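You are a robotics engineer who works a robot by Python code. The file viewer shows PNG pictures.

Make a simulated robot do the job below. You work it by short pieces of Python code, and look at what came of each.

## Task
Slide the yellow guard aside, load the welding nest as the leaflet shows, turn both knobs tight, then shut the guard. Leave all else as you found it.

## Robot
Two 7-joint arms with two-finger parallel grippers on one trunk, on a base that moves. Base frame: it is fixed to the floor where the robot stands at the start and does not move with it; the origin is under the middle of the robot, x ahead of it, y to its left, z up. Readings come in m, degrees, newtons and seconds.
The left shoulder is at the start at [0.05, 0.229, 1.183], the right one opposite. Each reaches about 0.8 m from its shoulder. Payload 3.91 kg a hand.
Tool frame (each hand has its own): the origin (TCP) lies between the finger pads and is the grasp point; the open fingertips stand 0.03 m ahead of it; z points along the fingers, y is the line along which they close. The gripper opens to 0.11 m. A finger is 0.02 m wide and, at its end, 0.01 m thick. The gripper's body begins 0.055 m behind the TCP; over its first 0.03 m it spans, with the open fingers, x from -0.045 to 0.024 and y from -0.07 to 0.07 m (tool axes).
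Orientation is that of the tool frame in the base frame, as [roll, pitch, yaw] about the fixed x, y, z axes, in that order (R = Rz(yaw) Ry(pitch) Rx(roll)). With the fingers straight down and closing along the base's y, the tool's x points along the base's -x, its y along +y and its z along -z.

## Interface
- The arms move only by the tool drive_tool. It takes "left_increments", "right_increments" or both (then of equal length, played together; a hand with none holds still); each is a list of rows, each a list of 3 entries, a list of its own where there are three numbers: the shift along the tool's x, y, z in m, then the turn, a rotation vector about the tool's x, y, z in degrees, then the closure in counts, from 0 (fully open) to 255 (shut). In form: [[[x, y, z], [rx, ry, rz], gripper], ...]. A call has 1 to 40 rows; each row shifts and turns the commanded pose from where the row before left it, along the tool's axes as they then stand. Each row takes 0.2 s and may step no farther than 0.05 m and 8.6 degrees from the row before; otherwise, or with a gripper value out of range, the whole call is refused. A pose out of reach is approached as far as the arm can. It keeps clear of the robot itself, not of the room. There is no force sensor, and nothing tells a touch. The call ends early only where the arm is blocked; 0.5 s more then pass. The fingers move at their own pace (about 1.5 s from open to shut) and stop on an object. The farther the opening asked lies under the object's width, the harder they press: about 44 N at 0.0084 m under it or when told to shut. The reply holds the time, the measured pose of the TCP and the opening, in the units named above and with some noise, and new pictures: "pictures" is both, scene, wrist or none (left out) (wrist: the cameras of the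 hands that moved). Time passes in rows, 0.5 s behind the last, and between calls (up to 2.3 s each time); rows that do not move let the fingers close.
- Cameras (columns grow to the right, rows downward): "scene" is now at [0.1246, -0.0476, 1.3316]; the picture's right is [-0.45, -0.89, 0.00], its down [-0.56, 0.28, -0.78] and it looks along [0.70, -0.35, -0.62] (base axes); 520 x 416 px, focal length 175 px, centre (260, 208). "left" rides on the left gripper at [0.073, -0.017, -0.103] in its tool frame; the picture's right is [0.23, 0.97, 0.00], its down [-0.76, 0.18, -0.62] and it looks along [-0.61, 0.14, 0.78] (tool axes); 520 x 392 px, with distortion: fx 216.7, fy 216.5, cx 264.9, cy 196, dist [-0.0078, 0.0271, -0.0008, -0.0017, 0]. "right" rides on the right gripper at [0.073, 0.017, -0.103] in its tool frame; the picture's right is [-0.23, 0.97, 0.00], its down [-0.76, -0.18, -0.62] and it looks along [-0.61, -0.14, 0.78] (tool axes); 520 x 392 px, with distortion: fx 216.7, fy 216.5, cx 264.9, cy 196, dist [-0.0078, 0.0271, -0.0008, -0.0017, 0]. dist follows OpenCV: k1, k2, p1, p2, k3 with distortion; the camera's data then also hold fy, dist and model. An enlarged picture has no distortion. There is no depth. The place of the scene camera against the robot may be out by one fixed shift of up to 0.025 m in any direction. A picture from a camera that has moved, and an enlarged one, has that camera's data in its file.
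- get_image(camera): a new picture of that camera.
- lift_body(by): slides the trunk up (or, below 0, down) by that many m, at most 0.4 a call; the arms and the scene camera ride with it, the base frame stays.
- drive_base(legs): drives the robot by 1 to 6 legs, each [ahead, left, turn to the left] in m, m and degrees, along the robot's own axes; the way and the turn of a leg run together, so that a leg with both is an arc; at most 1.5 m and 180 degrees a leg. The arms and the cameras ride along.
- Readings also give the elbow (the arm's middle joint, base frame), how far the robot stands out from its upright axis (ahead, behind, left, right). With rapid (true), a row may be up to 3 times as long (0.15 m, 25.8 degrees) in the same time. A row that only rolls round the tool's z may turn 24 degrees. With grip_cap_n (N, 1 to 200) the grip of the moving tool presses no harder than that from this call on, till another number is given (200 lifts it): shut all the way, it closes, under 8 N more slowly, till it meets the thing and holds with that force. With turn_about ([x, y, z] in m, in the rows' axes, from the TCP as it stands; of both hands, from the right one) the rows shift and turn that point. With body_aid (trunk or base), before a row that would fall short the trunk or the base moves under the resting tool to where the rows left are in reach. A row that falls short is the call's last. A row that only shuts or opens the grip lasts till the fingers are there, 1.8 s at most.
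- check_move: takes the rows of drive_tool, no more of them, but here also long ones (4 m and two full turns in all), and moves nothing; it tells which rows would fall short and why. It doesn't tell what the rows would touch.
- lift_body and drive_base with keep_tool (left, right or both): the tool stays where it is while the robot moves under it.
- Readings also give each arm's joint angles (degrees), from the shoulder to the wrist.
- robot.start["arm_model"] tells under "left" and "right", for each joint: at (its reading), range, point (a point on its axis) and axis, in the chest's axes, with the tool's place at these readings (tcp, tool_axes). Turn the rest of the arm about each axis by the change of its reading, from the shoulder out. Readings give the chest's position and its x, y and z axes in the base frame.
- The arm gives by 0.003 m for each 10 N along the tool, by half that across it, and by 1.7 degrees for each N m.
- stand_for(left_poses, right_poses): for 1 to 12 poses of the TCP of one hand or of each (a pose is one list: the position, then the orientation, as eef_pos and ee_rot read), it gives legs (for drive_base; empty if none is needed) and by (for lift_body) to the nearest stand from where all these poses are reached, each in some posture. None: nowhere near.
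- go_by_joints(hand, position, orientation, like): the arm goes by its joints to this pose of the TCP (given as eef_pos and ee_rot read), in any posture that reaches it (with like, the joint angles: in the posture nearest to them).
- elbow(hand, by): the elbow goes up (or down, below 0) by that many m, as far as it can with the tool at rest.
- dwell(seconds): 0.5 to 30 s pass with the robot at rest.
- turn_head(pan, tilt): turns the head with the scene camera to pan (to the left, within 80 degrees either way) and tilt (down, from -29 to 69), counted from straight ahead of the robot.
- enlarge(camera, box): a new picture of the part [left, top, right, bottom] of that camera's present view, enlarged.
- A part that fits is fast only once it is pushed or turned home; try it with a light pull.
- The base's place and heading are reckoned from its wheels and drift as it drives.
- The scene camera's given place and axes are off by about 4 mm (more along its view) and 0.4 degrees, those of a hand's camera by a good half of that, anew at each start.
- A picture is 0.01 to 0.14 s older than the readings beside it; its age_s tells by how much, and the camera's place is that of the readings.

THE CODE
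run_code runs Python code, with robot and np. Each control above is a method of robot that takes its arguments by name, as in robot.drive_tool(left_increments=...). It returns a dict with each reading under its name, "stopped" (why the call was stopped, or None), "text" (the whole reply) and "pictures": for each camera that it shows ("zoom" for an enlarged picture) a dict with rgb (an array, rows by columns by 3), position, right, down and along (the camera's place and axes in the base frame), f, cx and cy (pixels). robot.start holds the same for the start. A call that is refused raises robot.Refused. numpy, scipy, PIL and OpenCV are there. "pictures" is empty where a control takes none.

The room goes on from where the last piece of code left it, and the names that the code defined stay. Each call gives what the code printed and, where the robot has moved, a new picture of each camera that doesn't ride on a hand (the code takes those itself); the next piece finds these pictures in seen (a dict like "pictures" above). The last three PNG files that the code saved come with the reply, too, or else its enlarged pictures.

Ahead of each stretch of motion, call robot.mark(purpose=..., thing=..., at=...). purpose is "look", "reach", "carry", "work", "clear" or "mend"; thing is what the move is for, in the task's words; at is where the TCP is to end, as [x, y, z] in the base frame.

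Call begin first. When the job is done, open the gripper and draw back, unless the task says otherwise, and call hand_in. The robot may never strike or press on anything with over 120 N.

Request:
begin()

```text
The code runs in /workdir/runs/start0.
clock: 0.0
left_eef_pos: [0.352, 0.0186, 1.1543]
left_ee_rot: [180.0, 0.0, 180.0]
left_finger_gap: 0.11
left_joint angles: [111.1, 19.5, -82.4, 105.3, -66.7, 98.3, -91.1]
left_elbow: [0.331, 0.3132, 1.2924]
right_eef_pos: [0.2956, -0.3803, 1.1248]
right_ee_rot: [179.9, 0.0, 180.0]
right_finger_gap: 0.1101
right_joint angles: [47.1, 88.4, -17.9, 125.3, -73.1, 114.1, -140.2]
right_elbow: [0.0761, -0.5378, 1.1881]
trunk travel left (down, up): [-0.403, 0.1]
robot x, y, heading: [0.0019, -0.0013, -0.3]
stands out: [0.403, 0.295, 0.369, 0.601]
chest position: [0.0005, 0.0012, 1.1838]
chest axes: [[1.0, 0.0, 0.0], [0.0, 1.0, 0.0], [0.0, 0.0, 1.0]]
head pan, tilt: [-26.5, 38.5]
at 0 s; pictures: scene
```

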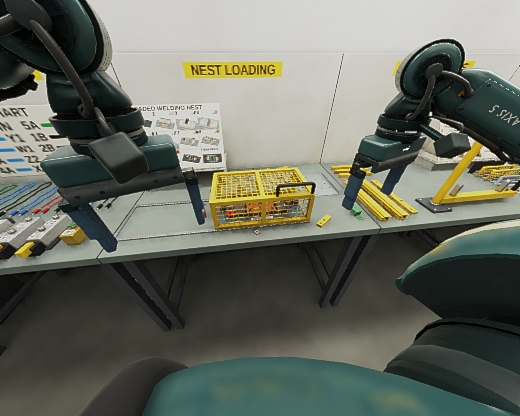

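```python
from PIL import Image
import json
print(robot.start.keys())
print(robot.start['text'])
print(robot.start['arm_model'])
def save(p,name):
    Image.fromarray(p['rgb']).save(name)
r=robot.enlarge(camera='scene',box=[130,95,240,180]); save(r['pictures']['zoom'],'a.png')
print({k:v for k,v in r['pictures']['zoom'].items() if k!='rgb'}, r['pictures']['zoom']['rgb'].shape)
r=robot.enlarge(camera='scene',box=[195,150,345,250]); save(r['pictures']['zoom'],'b.png')
r=robot.enlarge(camera='scene',box=[90,140,260,260]); save(r['pictures']['zoom'],'c.png')
```

```text
dict_keys(['stopped', 'text', 'clock', 'left_eef_pos', 'left_ee_rot', 'left_finger_gap', 'left_joint angles', 'left_elbow', 'right_eef_pos', 'right_ee_rot', 'right_finger_gap', 'right_joint angles', 'right_elbow', 'trunk travel left (down, up)', 'robot x, y, heading', 'stands out', 'chest position', 'chest axes', 'head pan, tilt', 'pictures', 'arm_model'])
clock: 0.0
left_eef_pos: [0.352, 0.0186, 1.1543]
left_ee_rot: [180.0, 0.0, 180.0]
left_finger_gap: 0.11
left_joint angles: [111.1, 19.5, -82.4, 105.3, -66.7, 98.3, -91.1]
left_elbow: [0.331, 0.3132, 1.2924]
right_eef_pos: [0.2956, -0.3803, 1.1248]
right_ee_rot: [179.9, 0.0, 180.0]
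right_finger_gap: 0.1101
right_joint angles: [47.1, 88.4, -17.9, 125.3, -73.1, 114.1, -140.2]
right_elbow: [0.0761, -0.5378, 1.1881]
trunk travel left (down, up): [-0.403, 0.1]
robot x, y, heading: [0.0019, -0.0013, -0.3]
stands out: [0.403, 0.295, 0.369, 0.601]
chest position: [0.0005, 0.0012, 1.1838]
chest axes: [[1.0, 0.0, 0.0], [0.0, 1.0, 0.0], [0.0, 0.0, 1.0]]
head pan, tilt: [-26.5, 38.5]
{'left': {'at': [111.15, 19.47, -82.43, 105.28, -66.67, 98.26, -91.11], 'range': [[-66.0, 170.0], [-23.0, 147.0], [-147.0, 147.0], [2.0, 144.0], [-164.0, 164.0], [-115.0, 115.0], [-172.0, 172.0]], 'point': [[0.05, 0.1646, 0.0], [0.05, 0.229, 0.0], [0.1318, 0.26, 0.0316], [0.3278, 0.3137, 0.1103], [0.348, 0.2202, 0.1319], [0.3521, 0.0184, 0.1613], [0.3521, 0.0183, 0.1063]], 'axis': [[0.0, -1.0, 0.0], [-0.3608, 0.0, 0.9327], [-0.8793, -0.3334, -0.3401], [0.3986, -0.1242, -0.9087], [-0.0198, 0.9894, -0.1439], [0.9998, 0.02, 0.0], [0.0, 0.0003, 1.0]], 'slides': [False, False, False, False, False, False, False], 'tcp': [0.3521, 0.0183, -0.0287], 'tool_axes': [[-1.0, -0.0006, 0.0], [-0.0006, 1.0, -0.0003], [0.0, -0.0003, -1.0]]}, 'right': {'at': [47.09, 88.37, -17.94, 125.26, -73.09, 114.13, -140.19], 'range': [[-66.0, 170.0], [-23.0, 147.0], [-147.0, 147.0], [2.0, 144.0], [-164.0, 164.0], [-115.0, 115.0], [-172.0, 172.0]], 'point': [[0.05, -0.1646, 0.0], [0.05, -0.229, 0.0], [0.0519, -0.322, -0.0018], [0.0739, -0.5387, 0.0037], [0.1516, -0.4988, 0.0483], [0.2947, -0.3797, 0.1317], [0.2947, -0.3797, 0.0767]], 'axis': [[0.0, -1.0, 0.0], [-0.6809, 0.0, -0.7324], [0.0208, -0.9996, -0.0194], [-0.4867, -0.027, 0.8731], [0.7011, 0.5842, 0.4089], [-0.6402, 0.7682, 0.0], [0.0, 0.0001, -1.0]], 'slides': [False, False, False, False, False, False, False], 'tcp': [0.2947, -0.3796, -0.0583], 'tool_axes':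 [[-1.0, 0.0, 0.0], [0.0, 1.0, 0.0001], [0.0, 0.0001, -1.0]]}}
{'position': array([ 0.1246, -0.0476,  1.3316]), 'right': array([-0.4465, -0.8948,  0.    ]), 'down': array([-0.5566,  0.2778, -0.783 ]), 'along': array([ 0.7006, -0.3496, -0.622 ]), 'f': 827.3, 'cx': 614.5, 'cy': 541.3, 'age_s': 0.025} (416, 520, 3)
at 0 s; pictures: a.png, b.png, c.png
```

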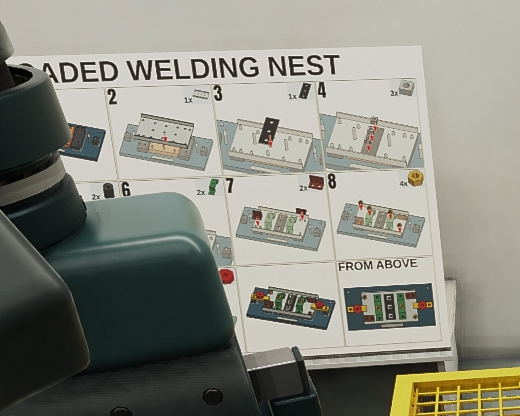

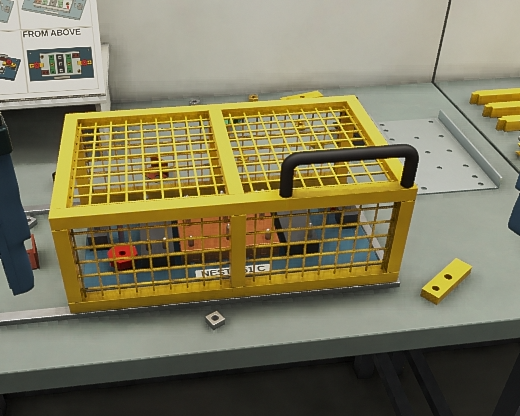

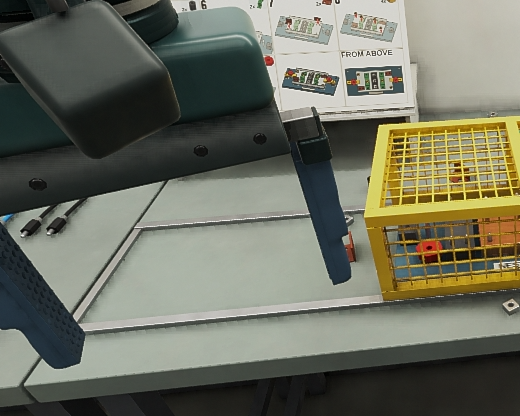

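```python
r=robot.get_image(camera='left'); L=r['pictures']['left']; save(L,'a.png')
print({k:v for k,v in L.items() if k!='rgb'})
r=robot.get_image(camera='right'); Rr=r['pictures']['right']; save(Rr,'b.png')
print({k:v for k,v in Rr.items() if k!='rgb'})
r=robot.get_image(camera='scene'); S=r['pictures']['scene']
print({k:v for k,v in S.items() if k!='rgb'})
Image.fromarray(S['rgb']).resize((1300,1040),Image.LANCZOS).save('c.png')
```

```text
{'position': array([0.279 , 0.0015, 1.2573]), 'right': array([-2.288e-01,  9.735e-01, -6.000e-04]), 'down': array([0.7608, 0.1792, 0.6238]), 'along': array([ 0.6074,  0.1422, -0.7816]), 'f': 216.7, 'cx': 264.9, 'cy': 196.0, 'fy': 216.5, 'dist': array([-0.0078,  0.0271, -0.0008, -0.0017,  0.    ]), 'model': 'radial', 'age_s': 0.036}
{'position': array([ 0.222 , -0.3632,  1.2283]), 'right': array([ 2.270e-01,  9.738e-01, -1.000e-04]), 'down': array([ 0.7607, -0.1773,  0.6244]), 'along': array([ 0.608 , -0.1419, -0.7811]), 'f': 216.7, 'cx': 264.9, 'cy': 196.0, 'fy': 216.5, 'dist': array([-0.0078,  0.0271, -0.0008, -0.0017,  0.    ]), 'model': 'radial', 'age_s': 0.044}
{'position': array([ 0.1246, -0.0476,  1.3316]), 'right': array([-0.4465, -0.8948,  0.    ]), 'down': array([-0.5566,  0.2778, -0.783 ]), 'along': array([ 0.7006, -0.3496, -0.622 ]), 'f': 175.0, 'cx': 260.0, 'cy': 208.0, 'age_s': 0.025}
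at 0 s; pictures: a.png, b.png, c.png
```

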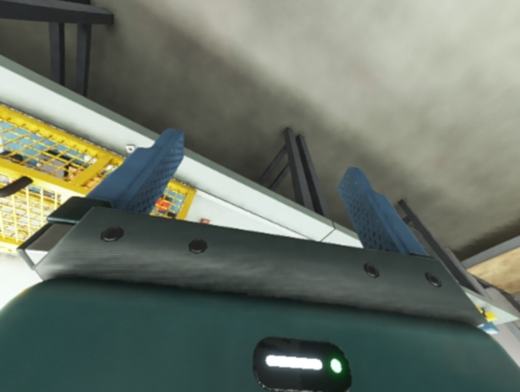

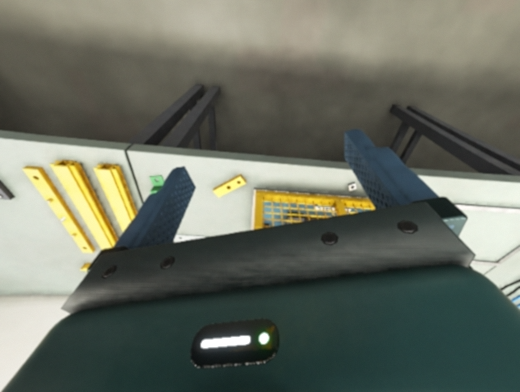

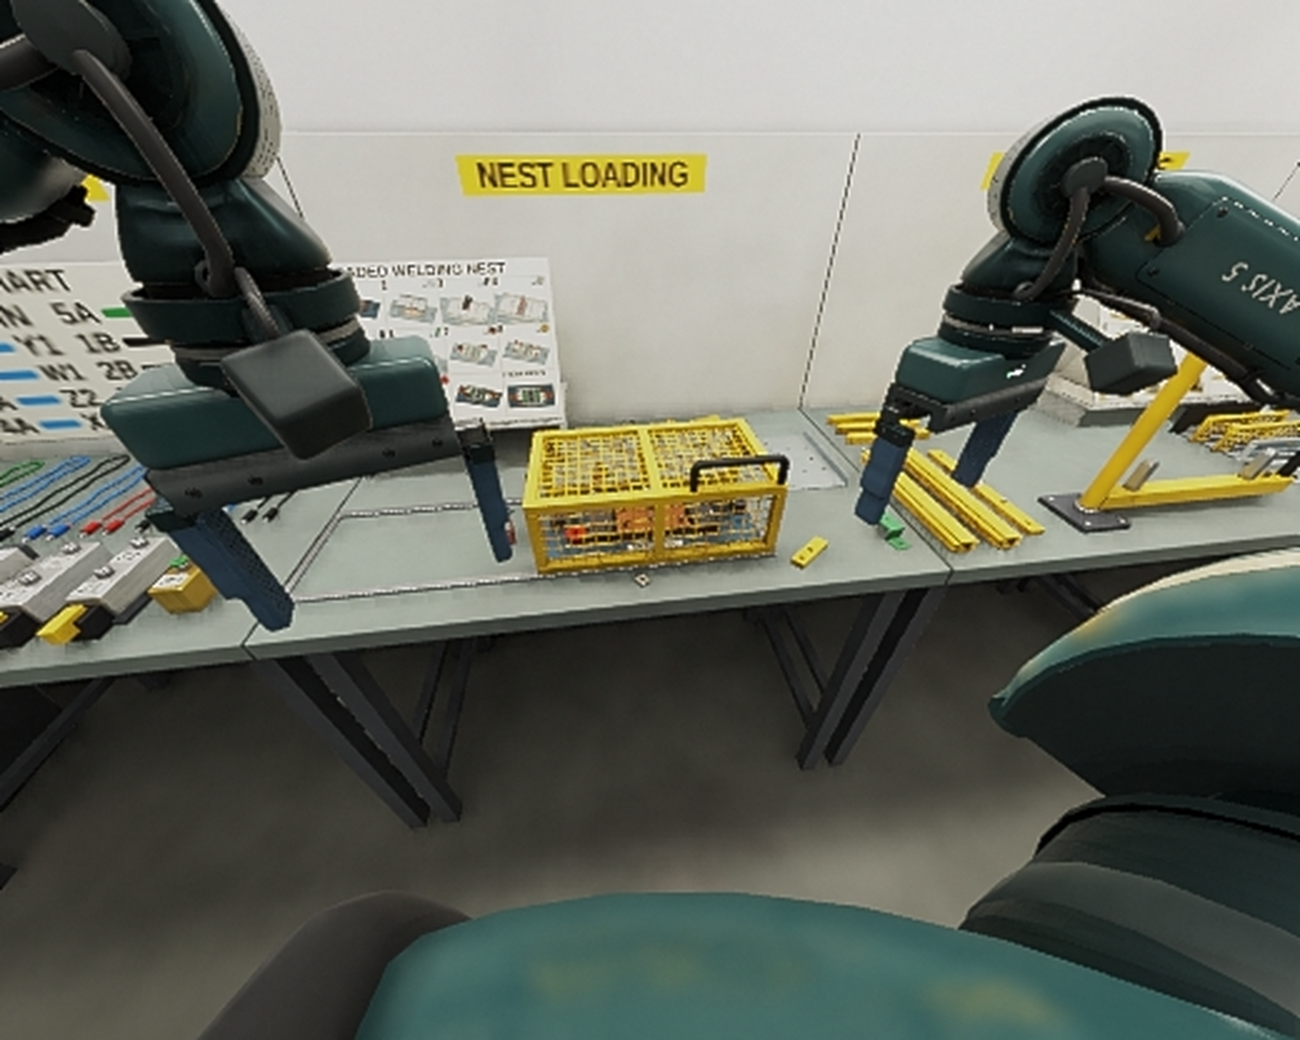

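```python
import cv2
from scipy.spatial.transform import Rotation as Rot
np.set_printoptions(precision=4,suppress=True,linewidth=160)
def ray(p,u,v):
    fx=p['f']; fy=p.get('fy',fx)
    if 'dist' in p and p['dist'] is not None:
        K=np.array([[fx,0,p['cx']],[0,fy,p['cy']],[0,0,1.]])
        x,y=cv2.undistortPoints(np.array([[[u,v]]],float),K,np.array(p['dist'],float))[0,0]
    else:
        x=(u-p['cx'])/fx; y=(v-p['cy'])/fy
    d=x*np.array(p['right'])+y*np.array(p['down'])+np.array(p['along'])
    return np.array(p['position'],float),d/np.linalg.norm(d)
def proj(p,X):
    d=np.array(X,float)-p['position']
    x,y,z=d@p['right'],d@p['down'],d@p['along']
    fx=p['f']; fy=p.get('fy',fx)
    if 'dist' in p and p['dist'] is not None:
        K=np.array([[fx,0,p['cx']],[0,fy,p['cy']],[0,0,1.]])
        return cv2.projectPoints(np.array([[x,y,z]]),np.zeros(3),np.zeros(3),K,np.array(p['dist'],float))[0][0,0]
    return np.array([p['cx']+fx*x/z,p['cy']+fy*y/z])
def onz(p,u,v,z):
    o,d=ray(p,u,v); return o+d*(z-o[2])/d[2]
def tri(*obs):
    A=np.zeros((3,3));b=np.zeros(3);rs=[]
    for p,u,v in obs:
        o,d=ray(p,u,v);M=np.eye(3)-np.outer(d,d);A+=M;b+=M@o;rs.append((o,M))
    X=np.linalg.solve(A,b)
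    return X,[round(float(np.linalg.norm(M@(X-o))),4) for o,M in rs]
def zoom(cam,box,name=None,scale=1):
    p=robot.enlarge(camera=cam,box=[float(b) for b in box])['pictures']['zoom']
    if name:
        im=Image.fromarray(p['rgb'])
        if scale!=1: im=im.resize((int(im.width*scale),int(im.height*scale)),Image.LANCZOS)
        im.save(name)
    return p
z1=zoom('scene',[230,190,340,260],'a.png')
z2=zoom('right',[200,150,380,260],'b.png')
z3=zoom('left',[80,120,240,240],'c.png')
```

```text
at 0 s; pictures: a.png, b.png, c.png
```

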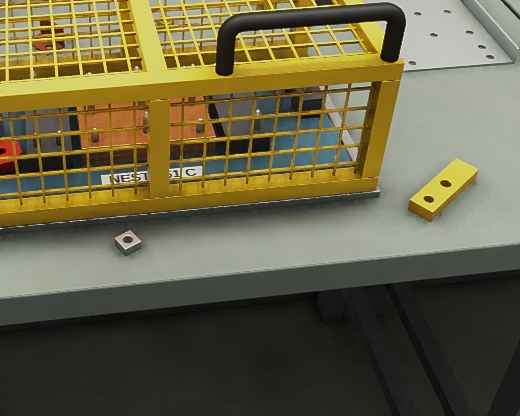

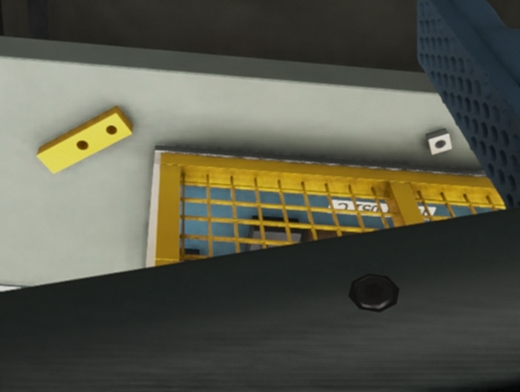

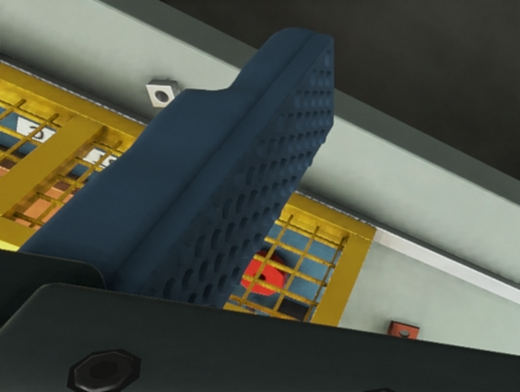

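```python
print(tri((z1,128,239),(z2,440,143.5),(z3,162,96)))
print(tri((z2,440,143.5),(z3,162,96)))
print(tri((z1,429,199),(z2,111.5,129.5)))
print(tri((z1,445.5,183.5),(z2,82,145)))
zb=0.85
for zb in (0.83,0.85,0.87):
    print(zb,[onz(S,u/2.5,v/2.5,zb)[:2] for u,v in [(247,646),(948,568),(800,409),(290,601),(342,517)]])
```

```text
(array([ 0.5504, -0.2381,  0.8355]), [0.0114, 0.003, 0.0093])
(array([ 0.5557, -0.2334,  0.8249]), [0.0002, 0.0002])
(array([ 0.4543, -0.4709,  0.8722]), [0.0014, 0.0014])
(array([ 0.462 , -0.495 ,  0.8729]), [0.0015, 0.0015])
0.83 [array([0.6878, 0.2807]), array([ 0.3623, -0.7056]), array([ 0.9406, -0.9088]), array([0.7557, 0.2389]), array([0.9533, 0.1789])]
0.85 [array([0.6653, 0.2676]), array([ 0.3528, -0.6793]), array([ 0.9081, -0.8745]), array([0.7305, 0.2275]), array([0.9203, 0.1699])]
0.87 [array([0.6429, 0.2545]), array([ 0.3433, -0.6531]), array([ 0.8756, -0.8402]), array([0.7054, 0.2161]), array([0.8872, 0.1608])]
at 0 s; pictures: none, as the robot has not moved
```

```python
from scipy.optimize import least_squares
P=[np.array([0.5557,-0.2334,0.8249]),onz(z2,111.5,129.5,0.827),onz(z2,82,145,0.827)]
U=[(128,239),(429,199),(445.5,183.5)]
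def sh(p,s):
    q=dict(p);q['position']=np.array(p['position'])+s;return q
f=lambda s: np.concatenate([proj(sh(z1,s),X)-u for X,u in zip(P,U)]+[s*50])
s=least_squares(f,np.zeros(3));print(s.x,s.fun)
s0=s.x
_=zoom('scene',[140,108,182,142],'a.png',1.6)
_=zoom('scene',[180,105,226,142],'b.png',1.6)
_=zoom('scene',[172,130,226,172],'c.png',1.6)
```

```text
[ 0.0035  0.0151 -0.0145] [ 0.1468  0.7059 -0.3599 -0.1261  0.1771 -0.6001  0.1746  0.7553 -0.7232]
at 0 s; pictures: a.png, b.png, c.png
```

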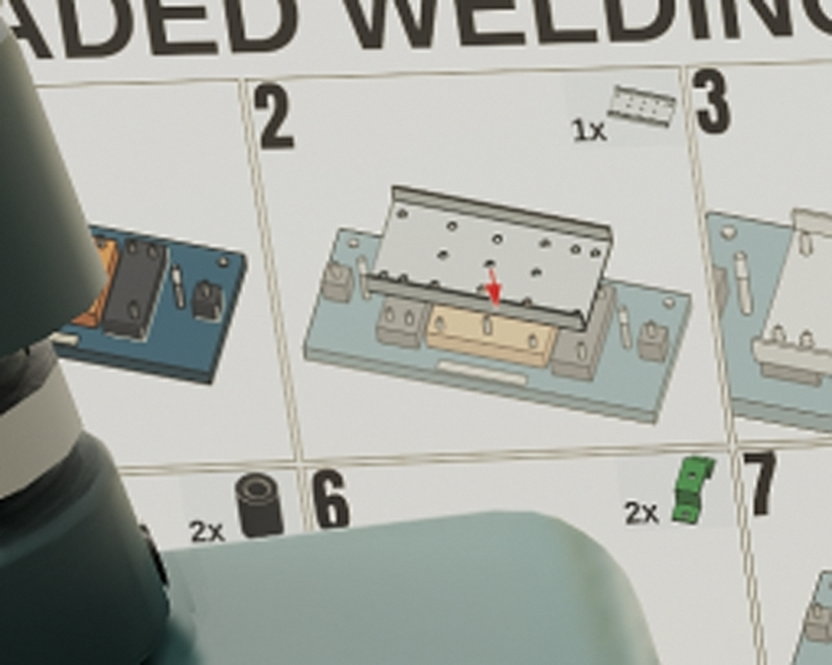

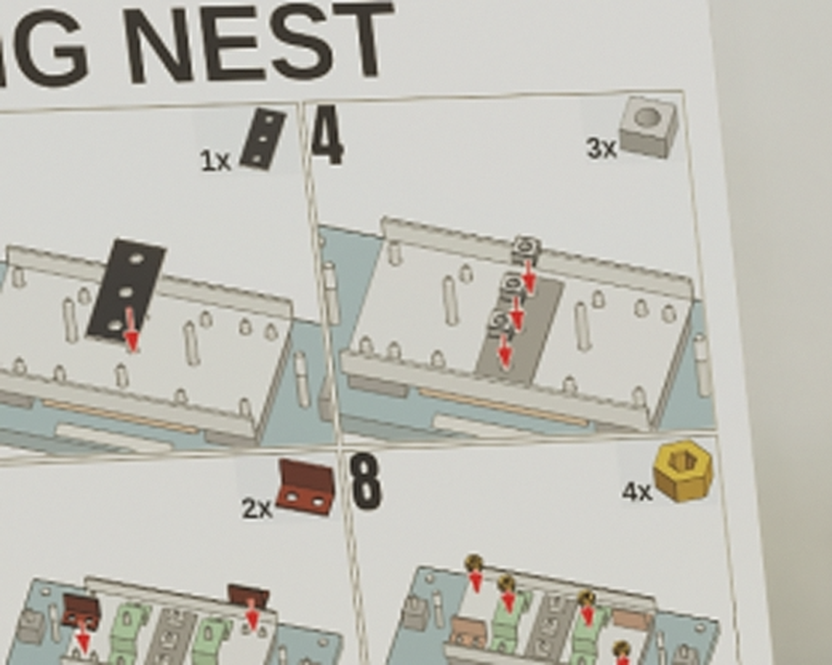

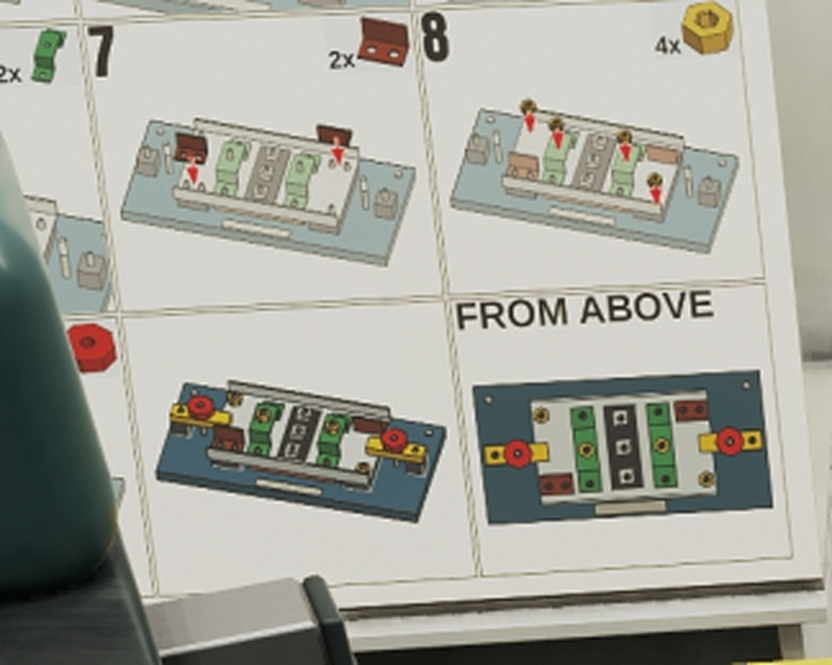

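```python
ZB=0.817
def shot(cam='scene'):
    p=robot.get_image(camera=cam)['pictures'][cam]
    return sh(p,s0) if cam=='scene' else p
Ss=sh(S,s0)
zg=sh(zoom('scene',[195,150,345,250]),s0)
pts={'edgeL':onz(Ss,247/2.5,646/2.5,ZB),'edgeR':onz(Ss,948/2.5,568/2.5,ZB),'backR':onz(Ss,800/2.5,409/2.5,ZB),
'railFL':onz(Ss,290/2.5,601/2.5,ZB),'railBL':onz(Ss,342/2.5,517/2.5,ZB),'gFL':onz(zg,70,315,ZB),'gFR':onz(zg,399,288,ZB)}
d=pts['edgeL']-pts['edgeR'];print(np.degrees(np.arctan2(-d[0],d[1])))
d=pts['railFL']-pts['gFR'];th=np.arctan2(-d[0],d[1]);print(np.degrees(th))
Rb=Rot.from_euler('z',th).as_matrix()
for k,v in pts.items(): print(k,v,Rb.T@v)
# guard top height: corner above gFR
for z in (0.90,0.92,0.94,0.96):
    print(z,[Rb.T@onz(zg,u,v,z) for u,v in [(417,186),(49,215),(65,113),(355,95)]])
```

```text
-18.26732388905602
-19.35309005418921
edgeL [0.6897 0.2948 0.817 ] [0.553  0.5067 0.817 ]
edgeR [ 0.3651 -0.6886  0.817 ] [ 0.5726 -0.5287  0.817 ]
backR [ 0.9418 -0.8912  0.817 ] [ 1.1839 -0.5288  0.817 ]
railFL [0.7573 0.2532 0.817 ] [0.6306 0.4899 0.817 ]
railBL [0.9544 0.1933 0.817 ] [0.8364 0.4987 0.817 ]
gFL [ 0.6405 -0.0907  0.817 ] [0.6344 0.1267 0.817 ]
gFR [ 0.5088 -0.4545  0.817 ] [ 0.6306 -0.2603  0.817 ]
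0.9 [array([ 0.7209, -0.3004,  0.9   ]), array([0.7162, 0.1435, 0.9   ]), array([0.9725, 0.1456, 0.9   ]), array([ 0.9777, -0.2987,  0.9   ])]
0.92 [array([ 0.6926, -0.2855,  0.92  ]), array([0.6881, 0.1372, 0.92  ]), array([0.9322, 0.1392, 0.92  ]), array([ 0.9372, -0.2838,  0.92  ])]
0.94 [array([ 0.6644, -0.2705,  0.94  ]), array([0.6601, 0.1309, 0.94  ]), array([0.8919, 0.1328, 0.94  ]), array([ 0.8966, -0.2689,  0.94  ])]
0.96 [array([ 0.6361, -0.2555,  0.96  ]), array([0.6321, 0.1246, 0.96  ]), array([0.8516, 0.1264, 0.96  ]), array([ 0.856, -0.254,  0.96 ])]
at 0 s; pictures: 014_zoom.png
```

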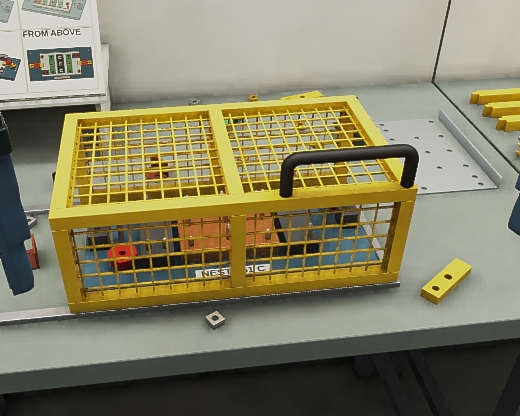

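```python
th=np.radians(-18.8);Rb=Rot.from_euler('z',th).as_matrix()
for n,(u,v,z) in dict(trayFR=(501,187,ZB),trayBR=(440,116,ZB),strapB=(300,95,ZB+.01),brass=(254,97,ZB+.008),nutB=(195,101,ZB+.008),red=(33,255,ZB+.005),knob=(122,253,ZB+.03),thing=(157,168,ZB+.01),strapF=(446,280,ZB+.01),nutF=(215,318,ZB+.008),nutL=(30,220,ZB+.008)).items():
    print(n,Rb.T@onz(zg,u,v,z))
_=zoom('scene',[190,185,240,235],'a.png',1.5)
_=zoom('scene',[215,155,300,215],'b.png',1.5)
_=zoom('scene',[295,160,375,230],'c.png',1.5)
```

```text
trayFR [ 0.8154 -0.4923  0.817 ]
trayBR [ 1.041  -0.4948  0.817 ]
strapB [ 1.1359 -0.2639  0.827 ]
brass [ 1.1432 -0.1796  0.825 ]
nutB [ 1.1414 -0.071   0.825 ]
red [0.7432 0.1725 0.822 ]
knob [0.7017 0.0586 0.847 ]
thing [0.92   0.0078 0.827 ]
strapF [ 0.6239 -0.3211  0.827 ]
nutF [ 0.6011 -0.0415  0.825 ]
nutL [0.8147 0.1836 0.825 ]
at 0 s; pictures: a.png, b.png, c.png
```

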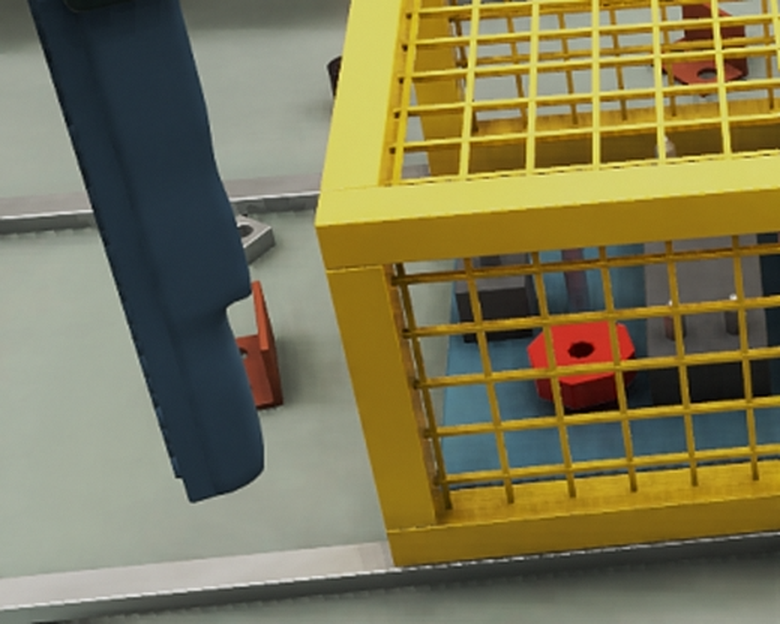

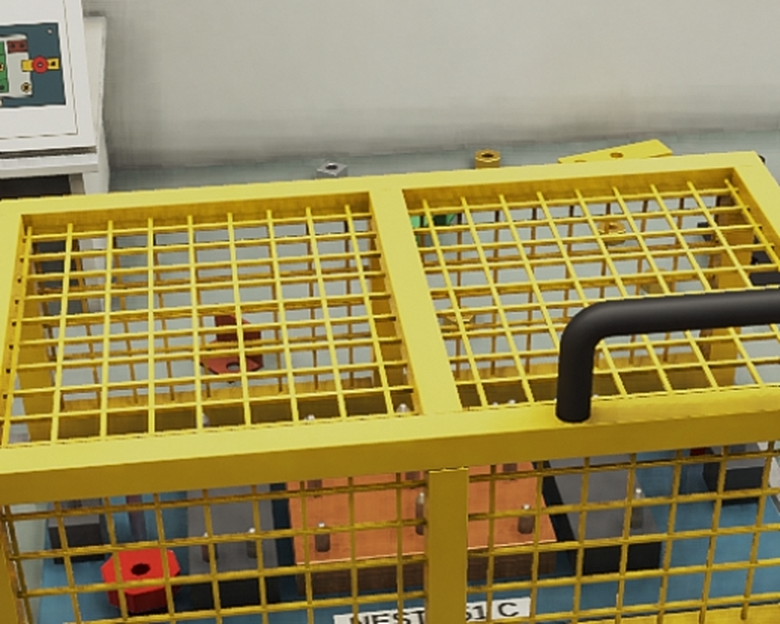

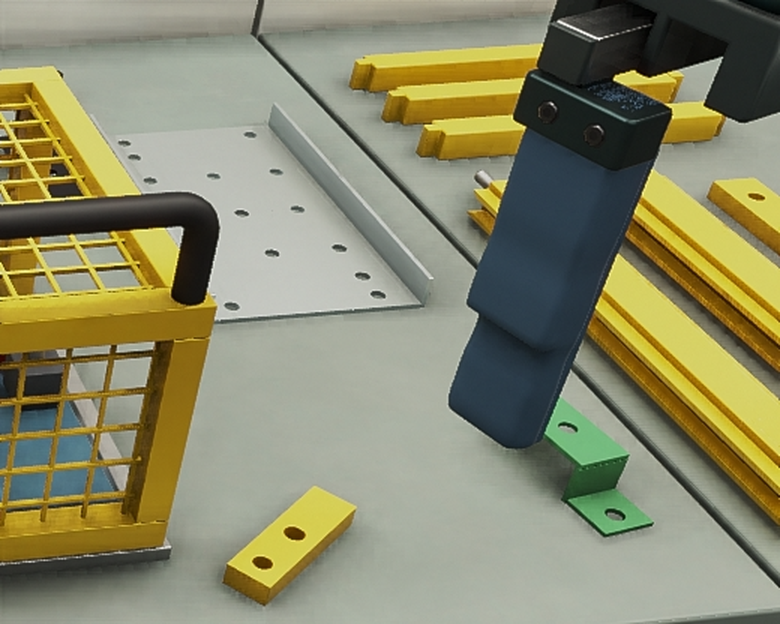

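```python
robot.mark(purpose='look',thing='welding nest',at=[0.352,0.0186,1.1543])
r=robot.turn_head(pan=0,tilt=52)
print(r['text']); p=r['pictures']['scene']; print({k:v for k,v in p.items() if k!='rgb'})
Image.fromarray(p['rgb']).resize((1040,832),Image.LANCZOS).save('a.png')
```

```text
clock: 1.3
left_eef_pos: [0.352, 0.0186, 1.1543]
left_ee_rot: [180.0, 0.0, 180.0]
left_finger_gap: 0.11
left_joint angles: [111.1, 19.5, -82.4, 105.3, -66.7, 98.3, -91.1]
left_elbow: [0.331, 0.3132, 1.2924]
right_eef_pos: [0.2956, -0.3804, 1.1248]
right_ee_rot: [179.9, 0.0, 180.0]
right_finger_gap: 0.1101
right_joint angles: [47.1, 88.4, -17.9, 125.3, -73.1, 114.1, -140.2]
right_elbow: [0.0761, -0.5378, 1.1881]
trunk travel left (down, up): [-0.403, 0.1]
robot x, y, heading: [0.0019, -0.0013, -0.3]
stands out: [0.403, 0.295, 0.369, 0.601]
chest position: [0.0005, 0.0012, 1.1838]
chest axes: [[1.0, 0.0, 0.0], [0.0, 1.0, 0.0], [0.0, 0.0, 1.0]]
head pan, tilt: [0.0, 52.0]
{'position': array([ 0.1206, -0.0001,  1.3082]), 'right': array([-0.0007, -1.    ,  0.    ]), 'down': array([-0.7877,  0.0006, -0.616 ]), 'along': array([ 0.616 , -0.0005, -0.7877]), 'f': 175.0, 'cx': 260.0, 'cy': 208.0, 'age_s': 0.037}
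at 1 s; pictures: scene, a.png
```

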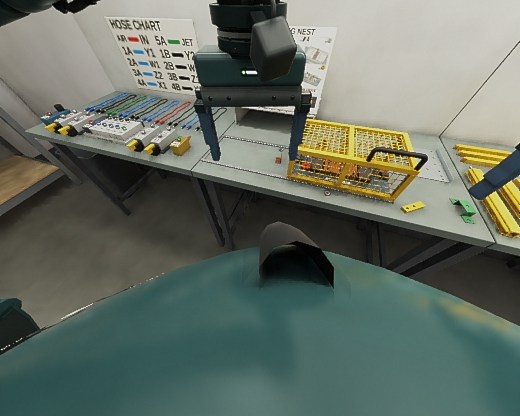

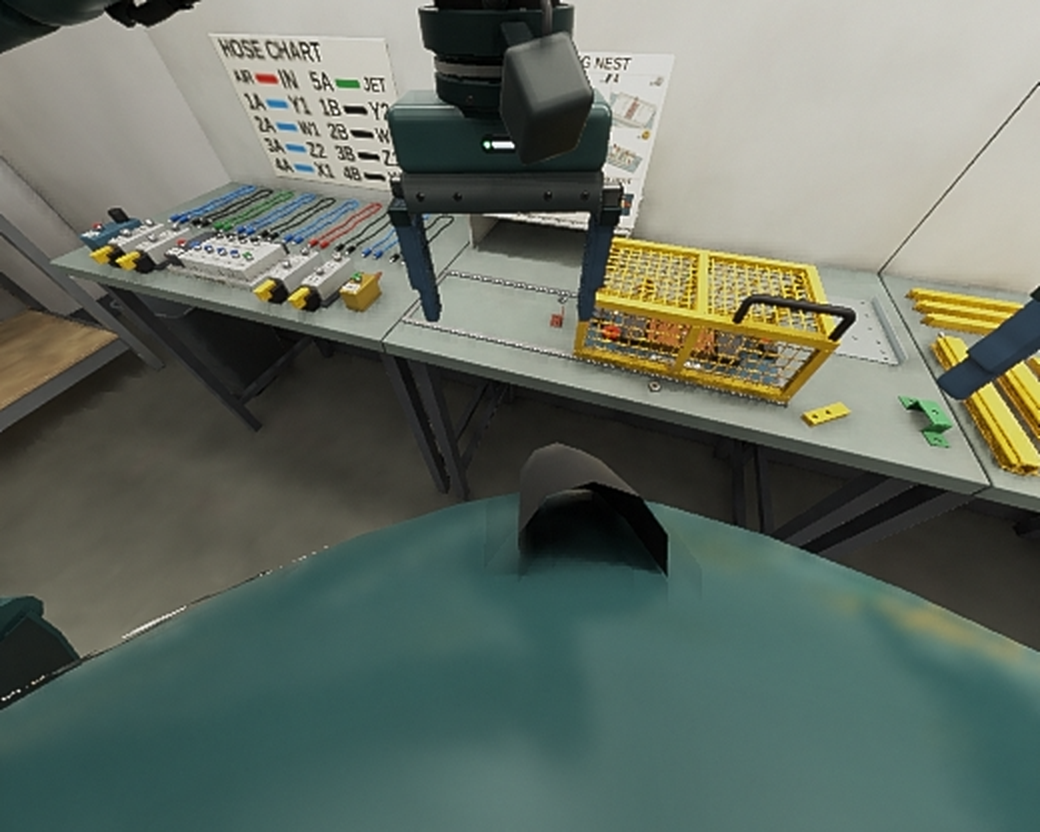

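```python
print('post',Rb.T@onz(Ss,1090/2.5,505/2.5,ZB))
def base_to(xb,yb,hd,r):
    x,y,h=r['robot x, y, heading']
    tgt=Rb@np.array([xb,yb,0]); dth=np.degrees(th)+hd-h
    d=Rot.from_euler('z',-(h+dth/2),degrees=True).apply(tgt-np.array([x,y,0]))
    a=np.radians(dth)/2; k=a/np.sin(a) if abs(a)>1e-6 else 1
    return [[float(d[0]*k),float(d[1]*k),float(dth)]]
legs=base_to(0.30,-0.10,0,r);print(legs)
robot.mark(purpose='reach',thing='yellow guard',at=(Rb@np.array([0.652,-0.08,1.154])).tolist())
r=robot.turn_head(pan=0,tilt=36)
r=robot.drive_base(legs=legs)
print(r['text']); p=r['pictures']['scene']; print({k:v for k,v in p.items() if k!='rgb'})
Image.fromarray(p['rgb']).resize((1300,1040),Image.LANCZOS).save('a.png')
save(shot('left'),'b.png');save(shot('right'),'c.png')
```

```text
post [ 0.688  -0.9178  0.817 ]
[[0.2791463288011331, -0.14659160884082206, -18.5]]
clock: 4.9
left_eef_pos: [0.5911, -0.2873, 1.155]
left_ee_rot: [-179.9, -0.1, 161.3]
left_finger_gap: 0.11
left_joint angles: [111.1, 19.5, -82.4, 105.3, -66.7, 98.3, -91.1]
left_elbow: [0.6635, 0.0026, 1.2928]
right_eef_pos: [0.4096, -0.646, 1.1242]
right_ee_rot: [179.9, -0.1, 161.2]
right_finger_gap: 0.1101
right_joint angles: [47.1, 88.4, -17.9, 125.3, -73.1, 114.1, -140.2]
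right_elbow: [0.1479, -0.7249, 1.1853]
trunk travel left (down, up): [-0.403, 0.1]
robot x, y, heading: [0.2551, -0.1894, -19.0]
stands out: [0.403, 0.295, 0.369, 0.602]
chest position: [0.2533, -0.1908, 1.183]
chest axes: [[0.9472, -0.3207, -0.0003], [0.3207, 0.9472, 0.0002], [0.0002, -0.0003, 1.0]]
head pan, tilt: [0.0, 35.9]
{'position': array([ 0.3841, -0.2363,  1.3363]), 'right': array([-0.3214, -0.947 , -0.0002]), 'down': array([-0.5555,  0.1887, -0.8098]), 'along': array([ 0.7669, -0.2601, -0.5867]), 'f': 175.0, 'cx': 260.0, 'cy': 208.0, 'age_s': 0.053}
at 5 s; pictures: scene, a.png, b.png, c.png
```

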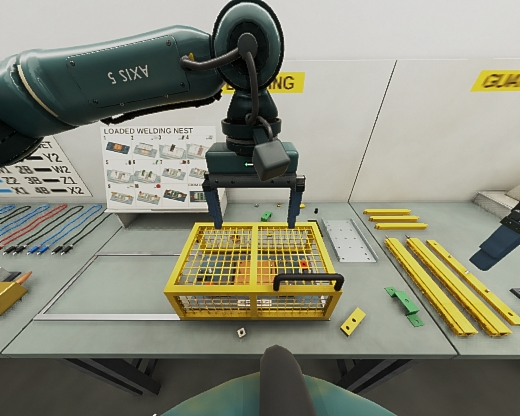

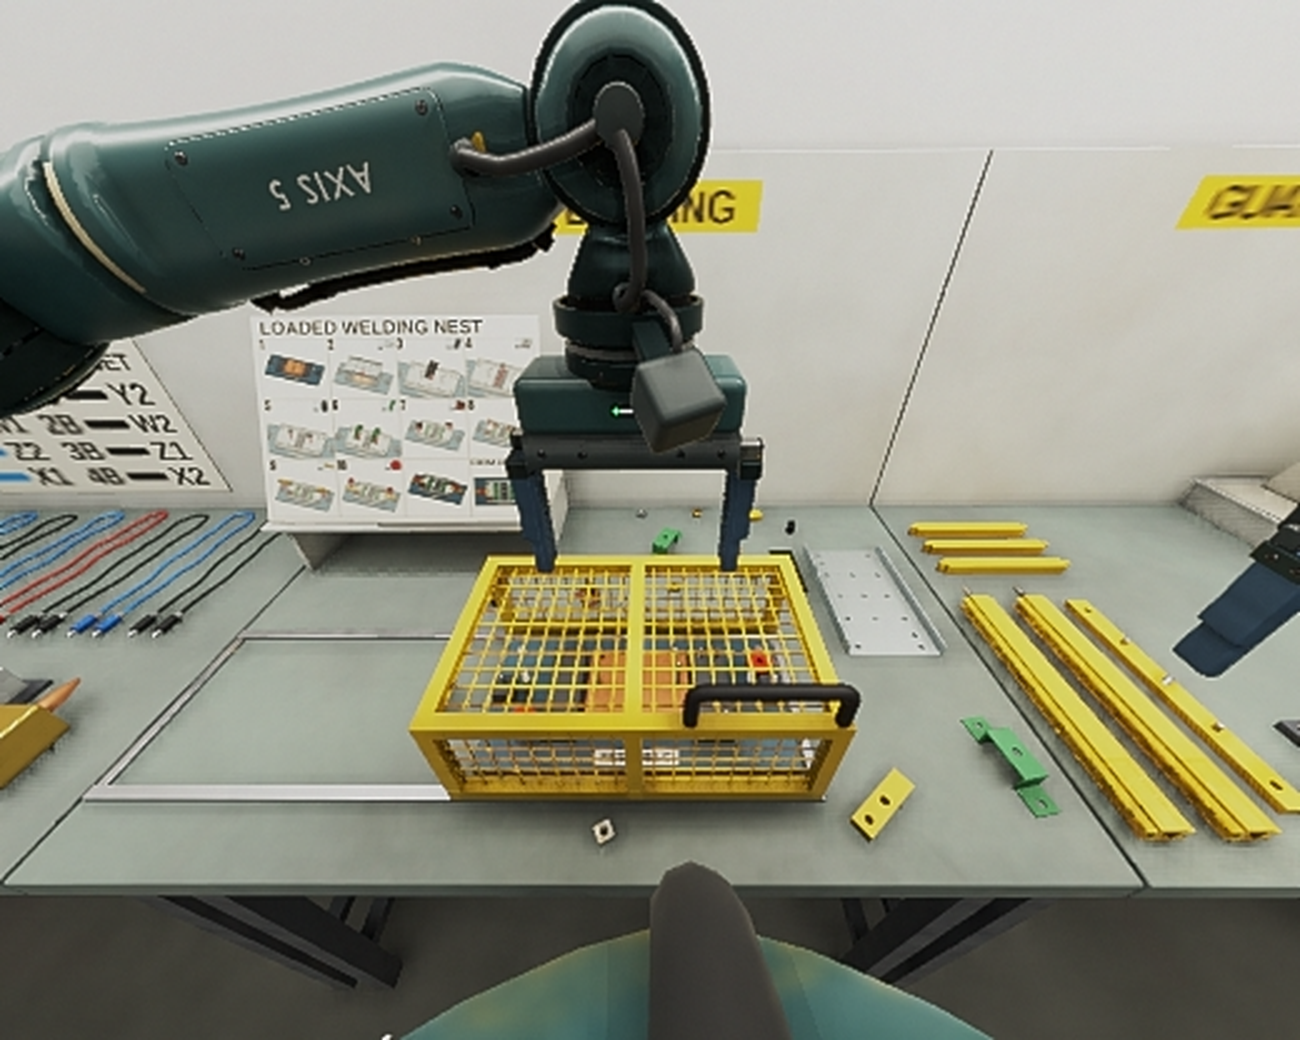

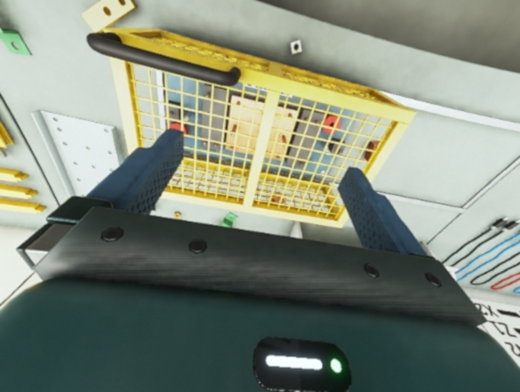

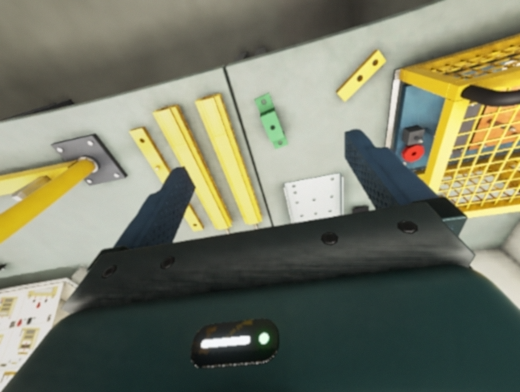

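```python
def mosaic(ps,name,cols=2,scale=1):
    ims=[p['rgb'] if isinstance(p,dict) else p for p in ps]
    h=max(i.shape[0] for i in ims);w=max(i.shape[1] for i in ims)
    rows=(len(ims)+cols-1)//cols
    M=np.zeros((rows*h,cols*w,3),np.uint8)
    for k,i in enumerate(ims): M[(k//cols)*h:(k//cols)*h+i.shape[0],(k%cols)*w:(k%cols)*w+i.shape[1]]=i
    im=Image.fromarray(M)
    if scale!=1: im=im.resize((int(im.width*scale),int(im.height*scale)),Image.LANCZOS)
    im.save(name)
_=zoom('scene',[100,133,165,185],'a.png',2.5)
_=zoom('scene',[104,158,166,210],'b.png',2.5)
_=zoom('scene',[155,158,220,210],'c.png',2.5)
```

```text
at 5 s; pictures: a.png, b.png, c.png
```

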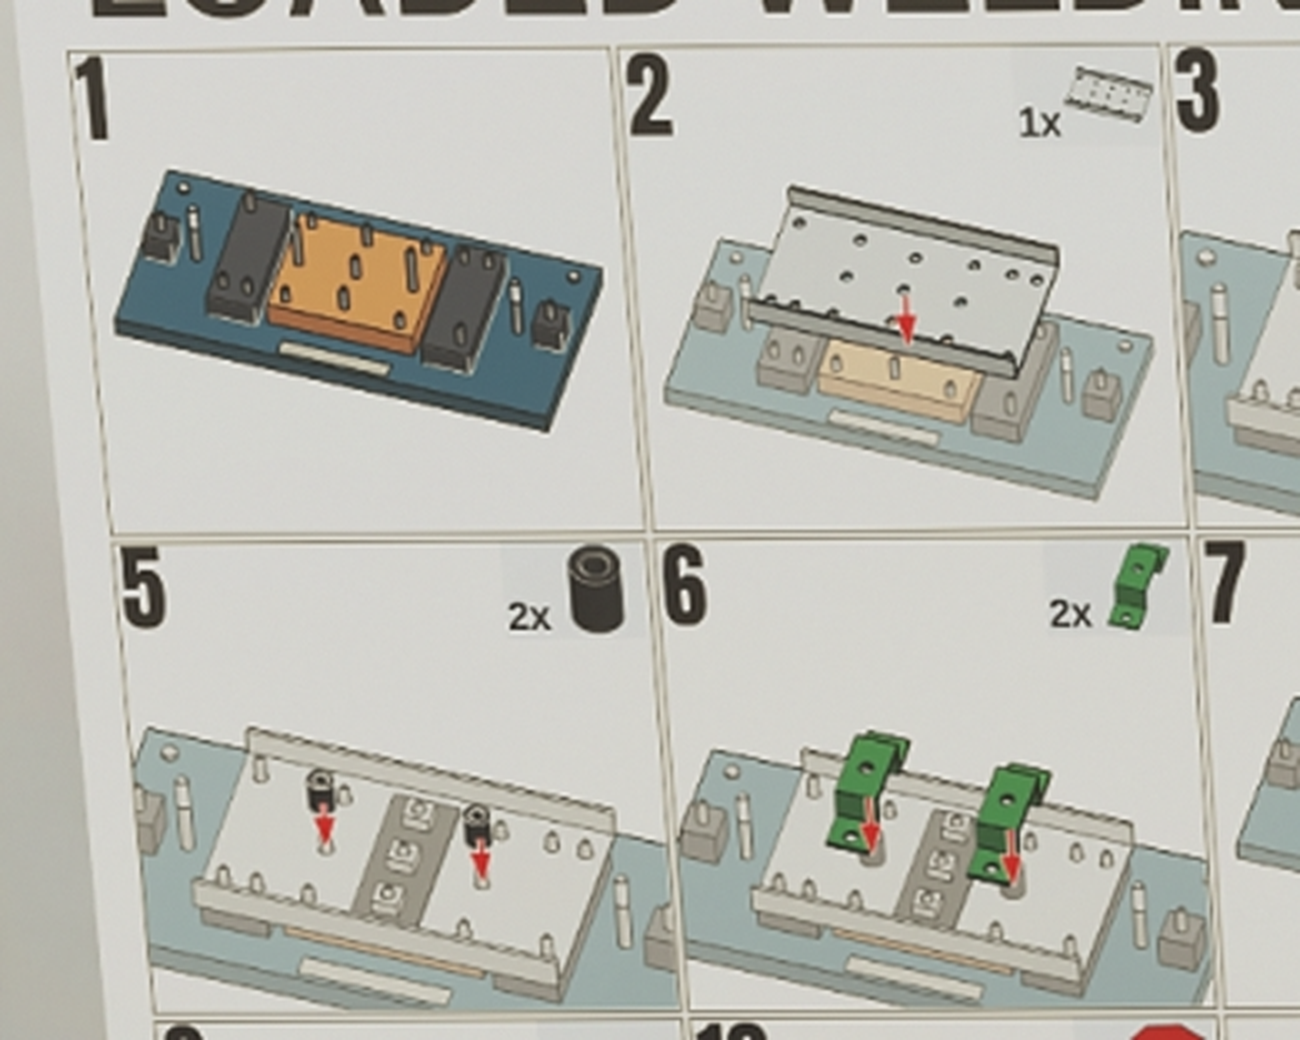

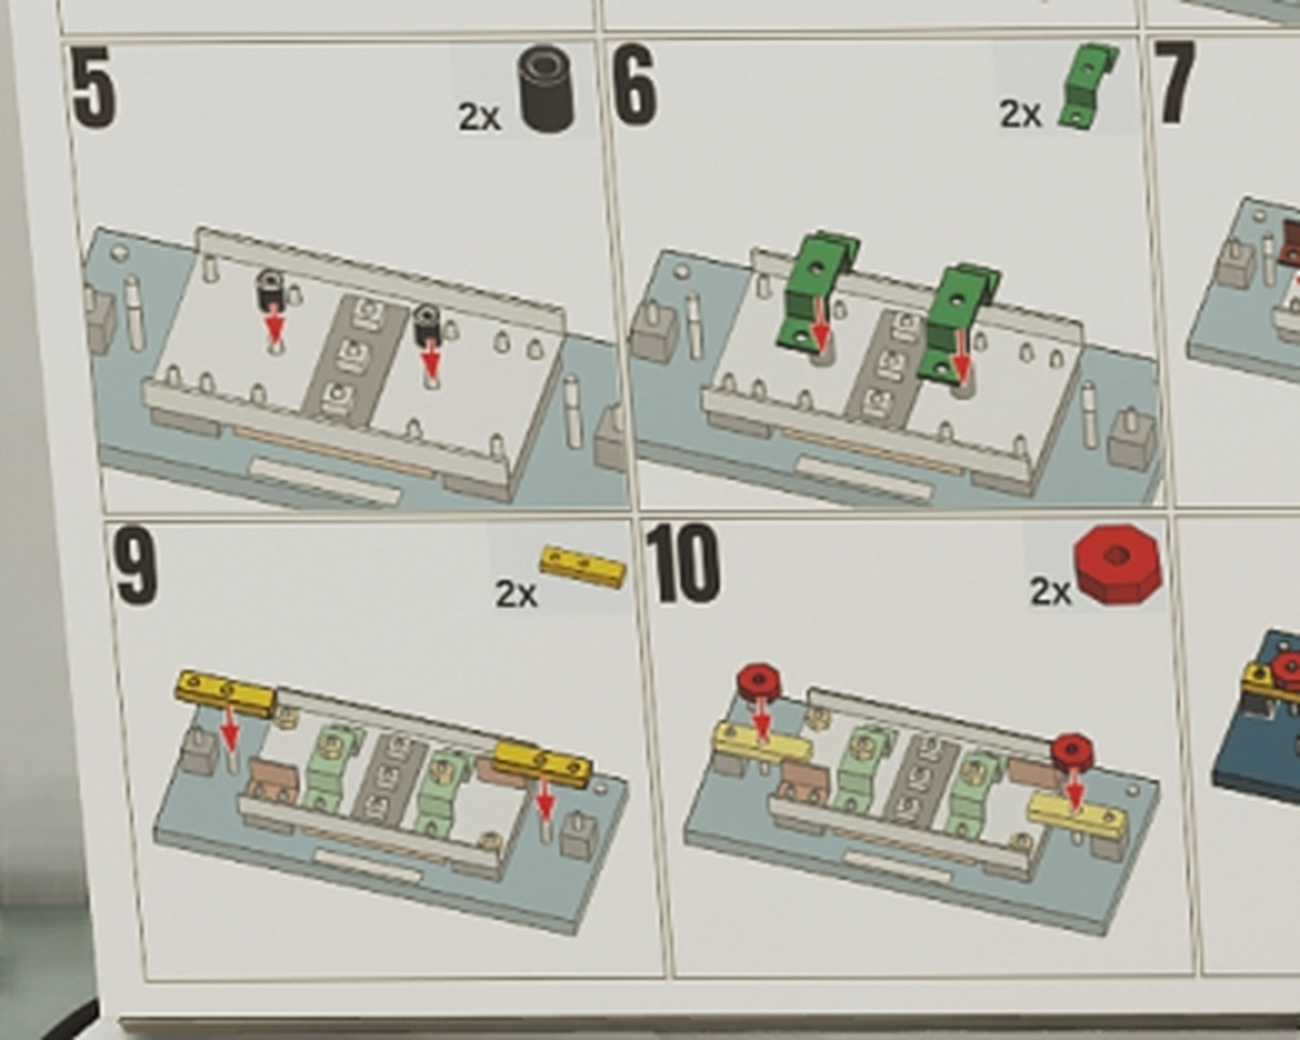

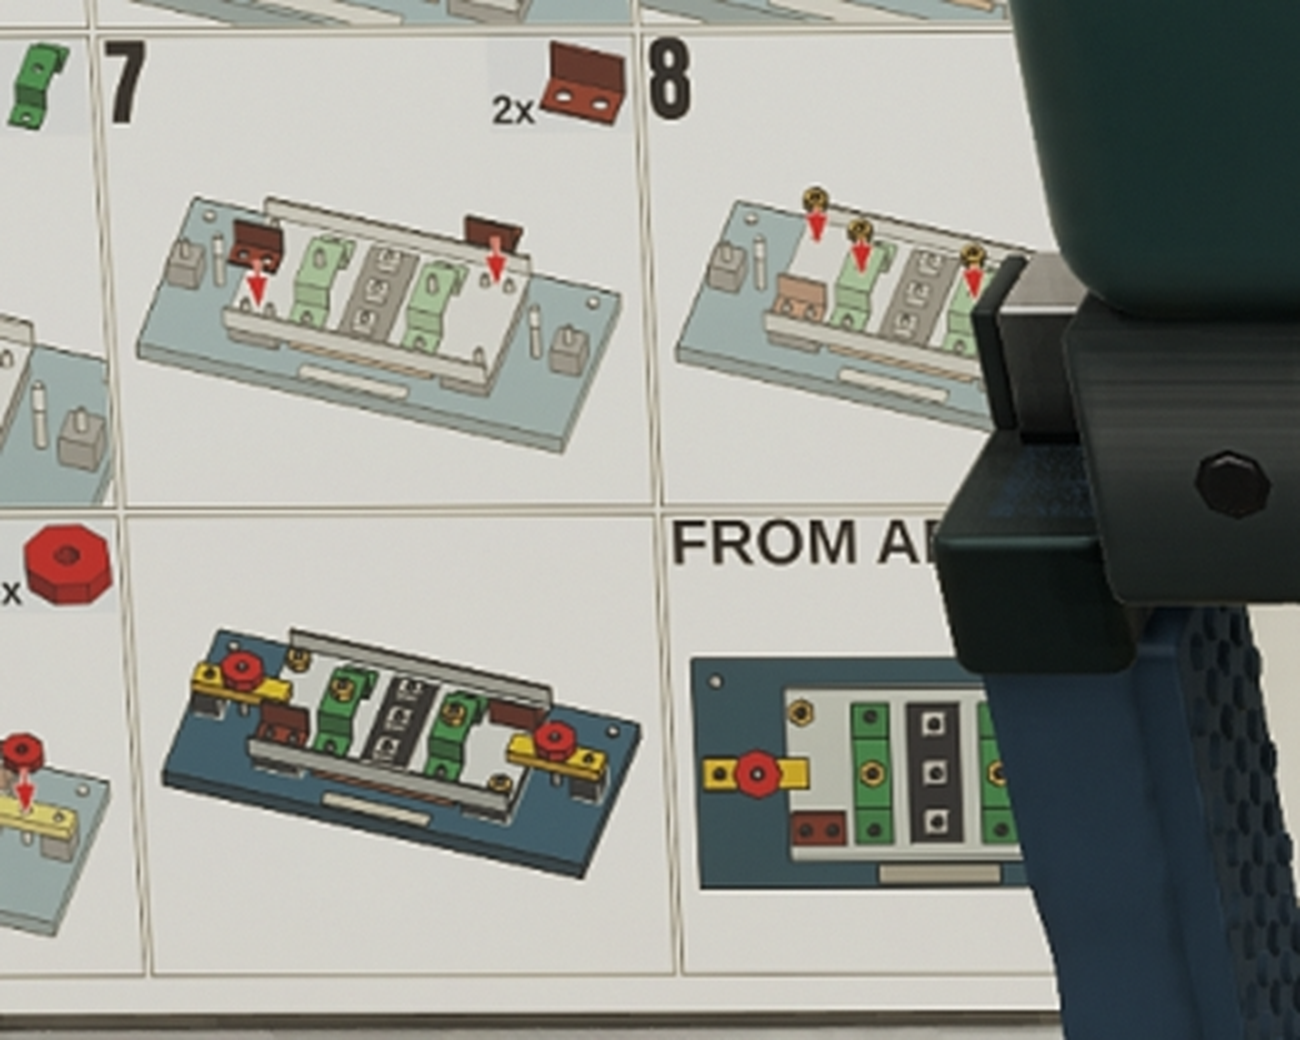

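```python
zs1=zoom('scene',[240,195,330,250],'a.png',2.4)
zs2=zoom('scene',[300,195,390,275],'b.png',2.4)
zs3=zoom('scene',[170,215,270,295],'c.png',2.4)
```

```text
at 5 s; pictures: a.png, b.png, c.png
```

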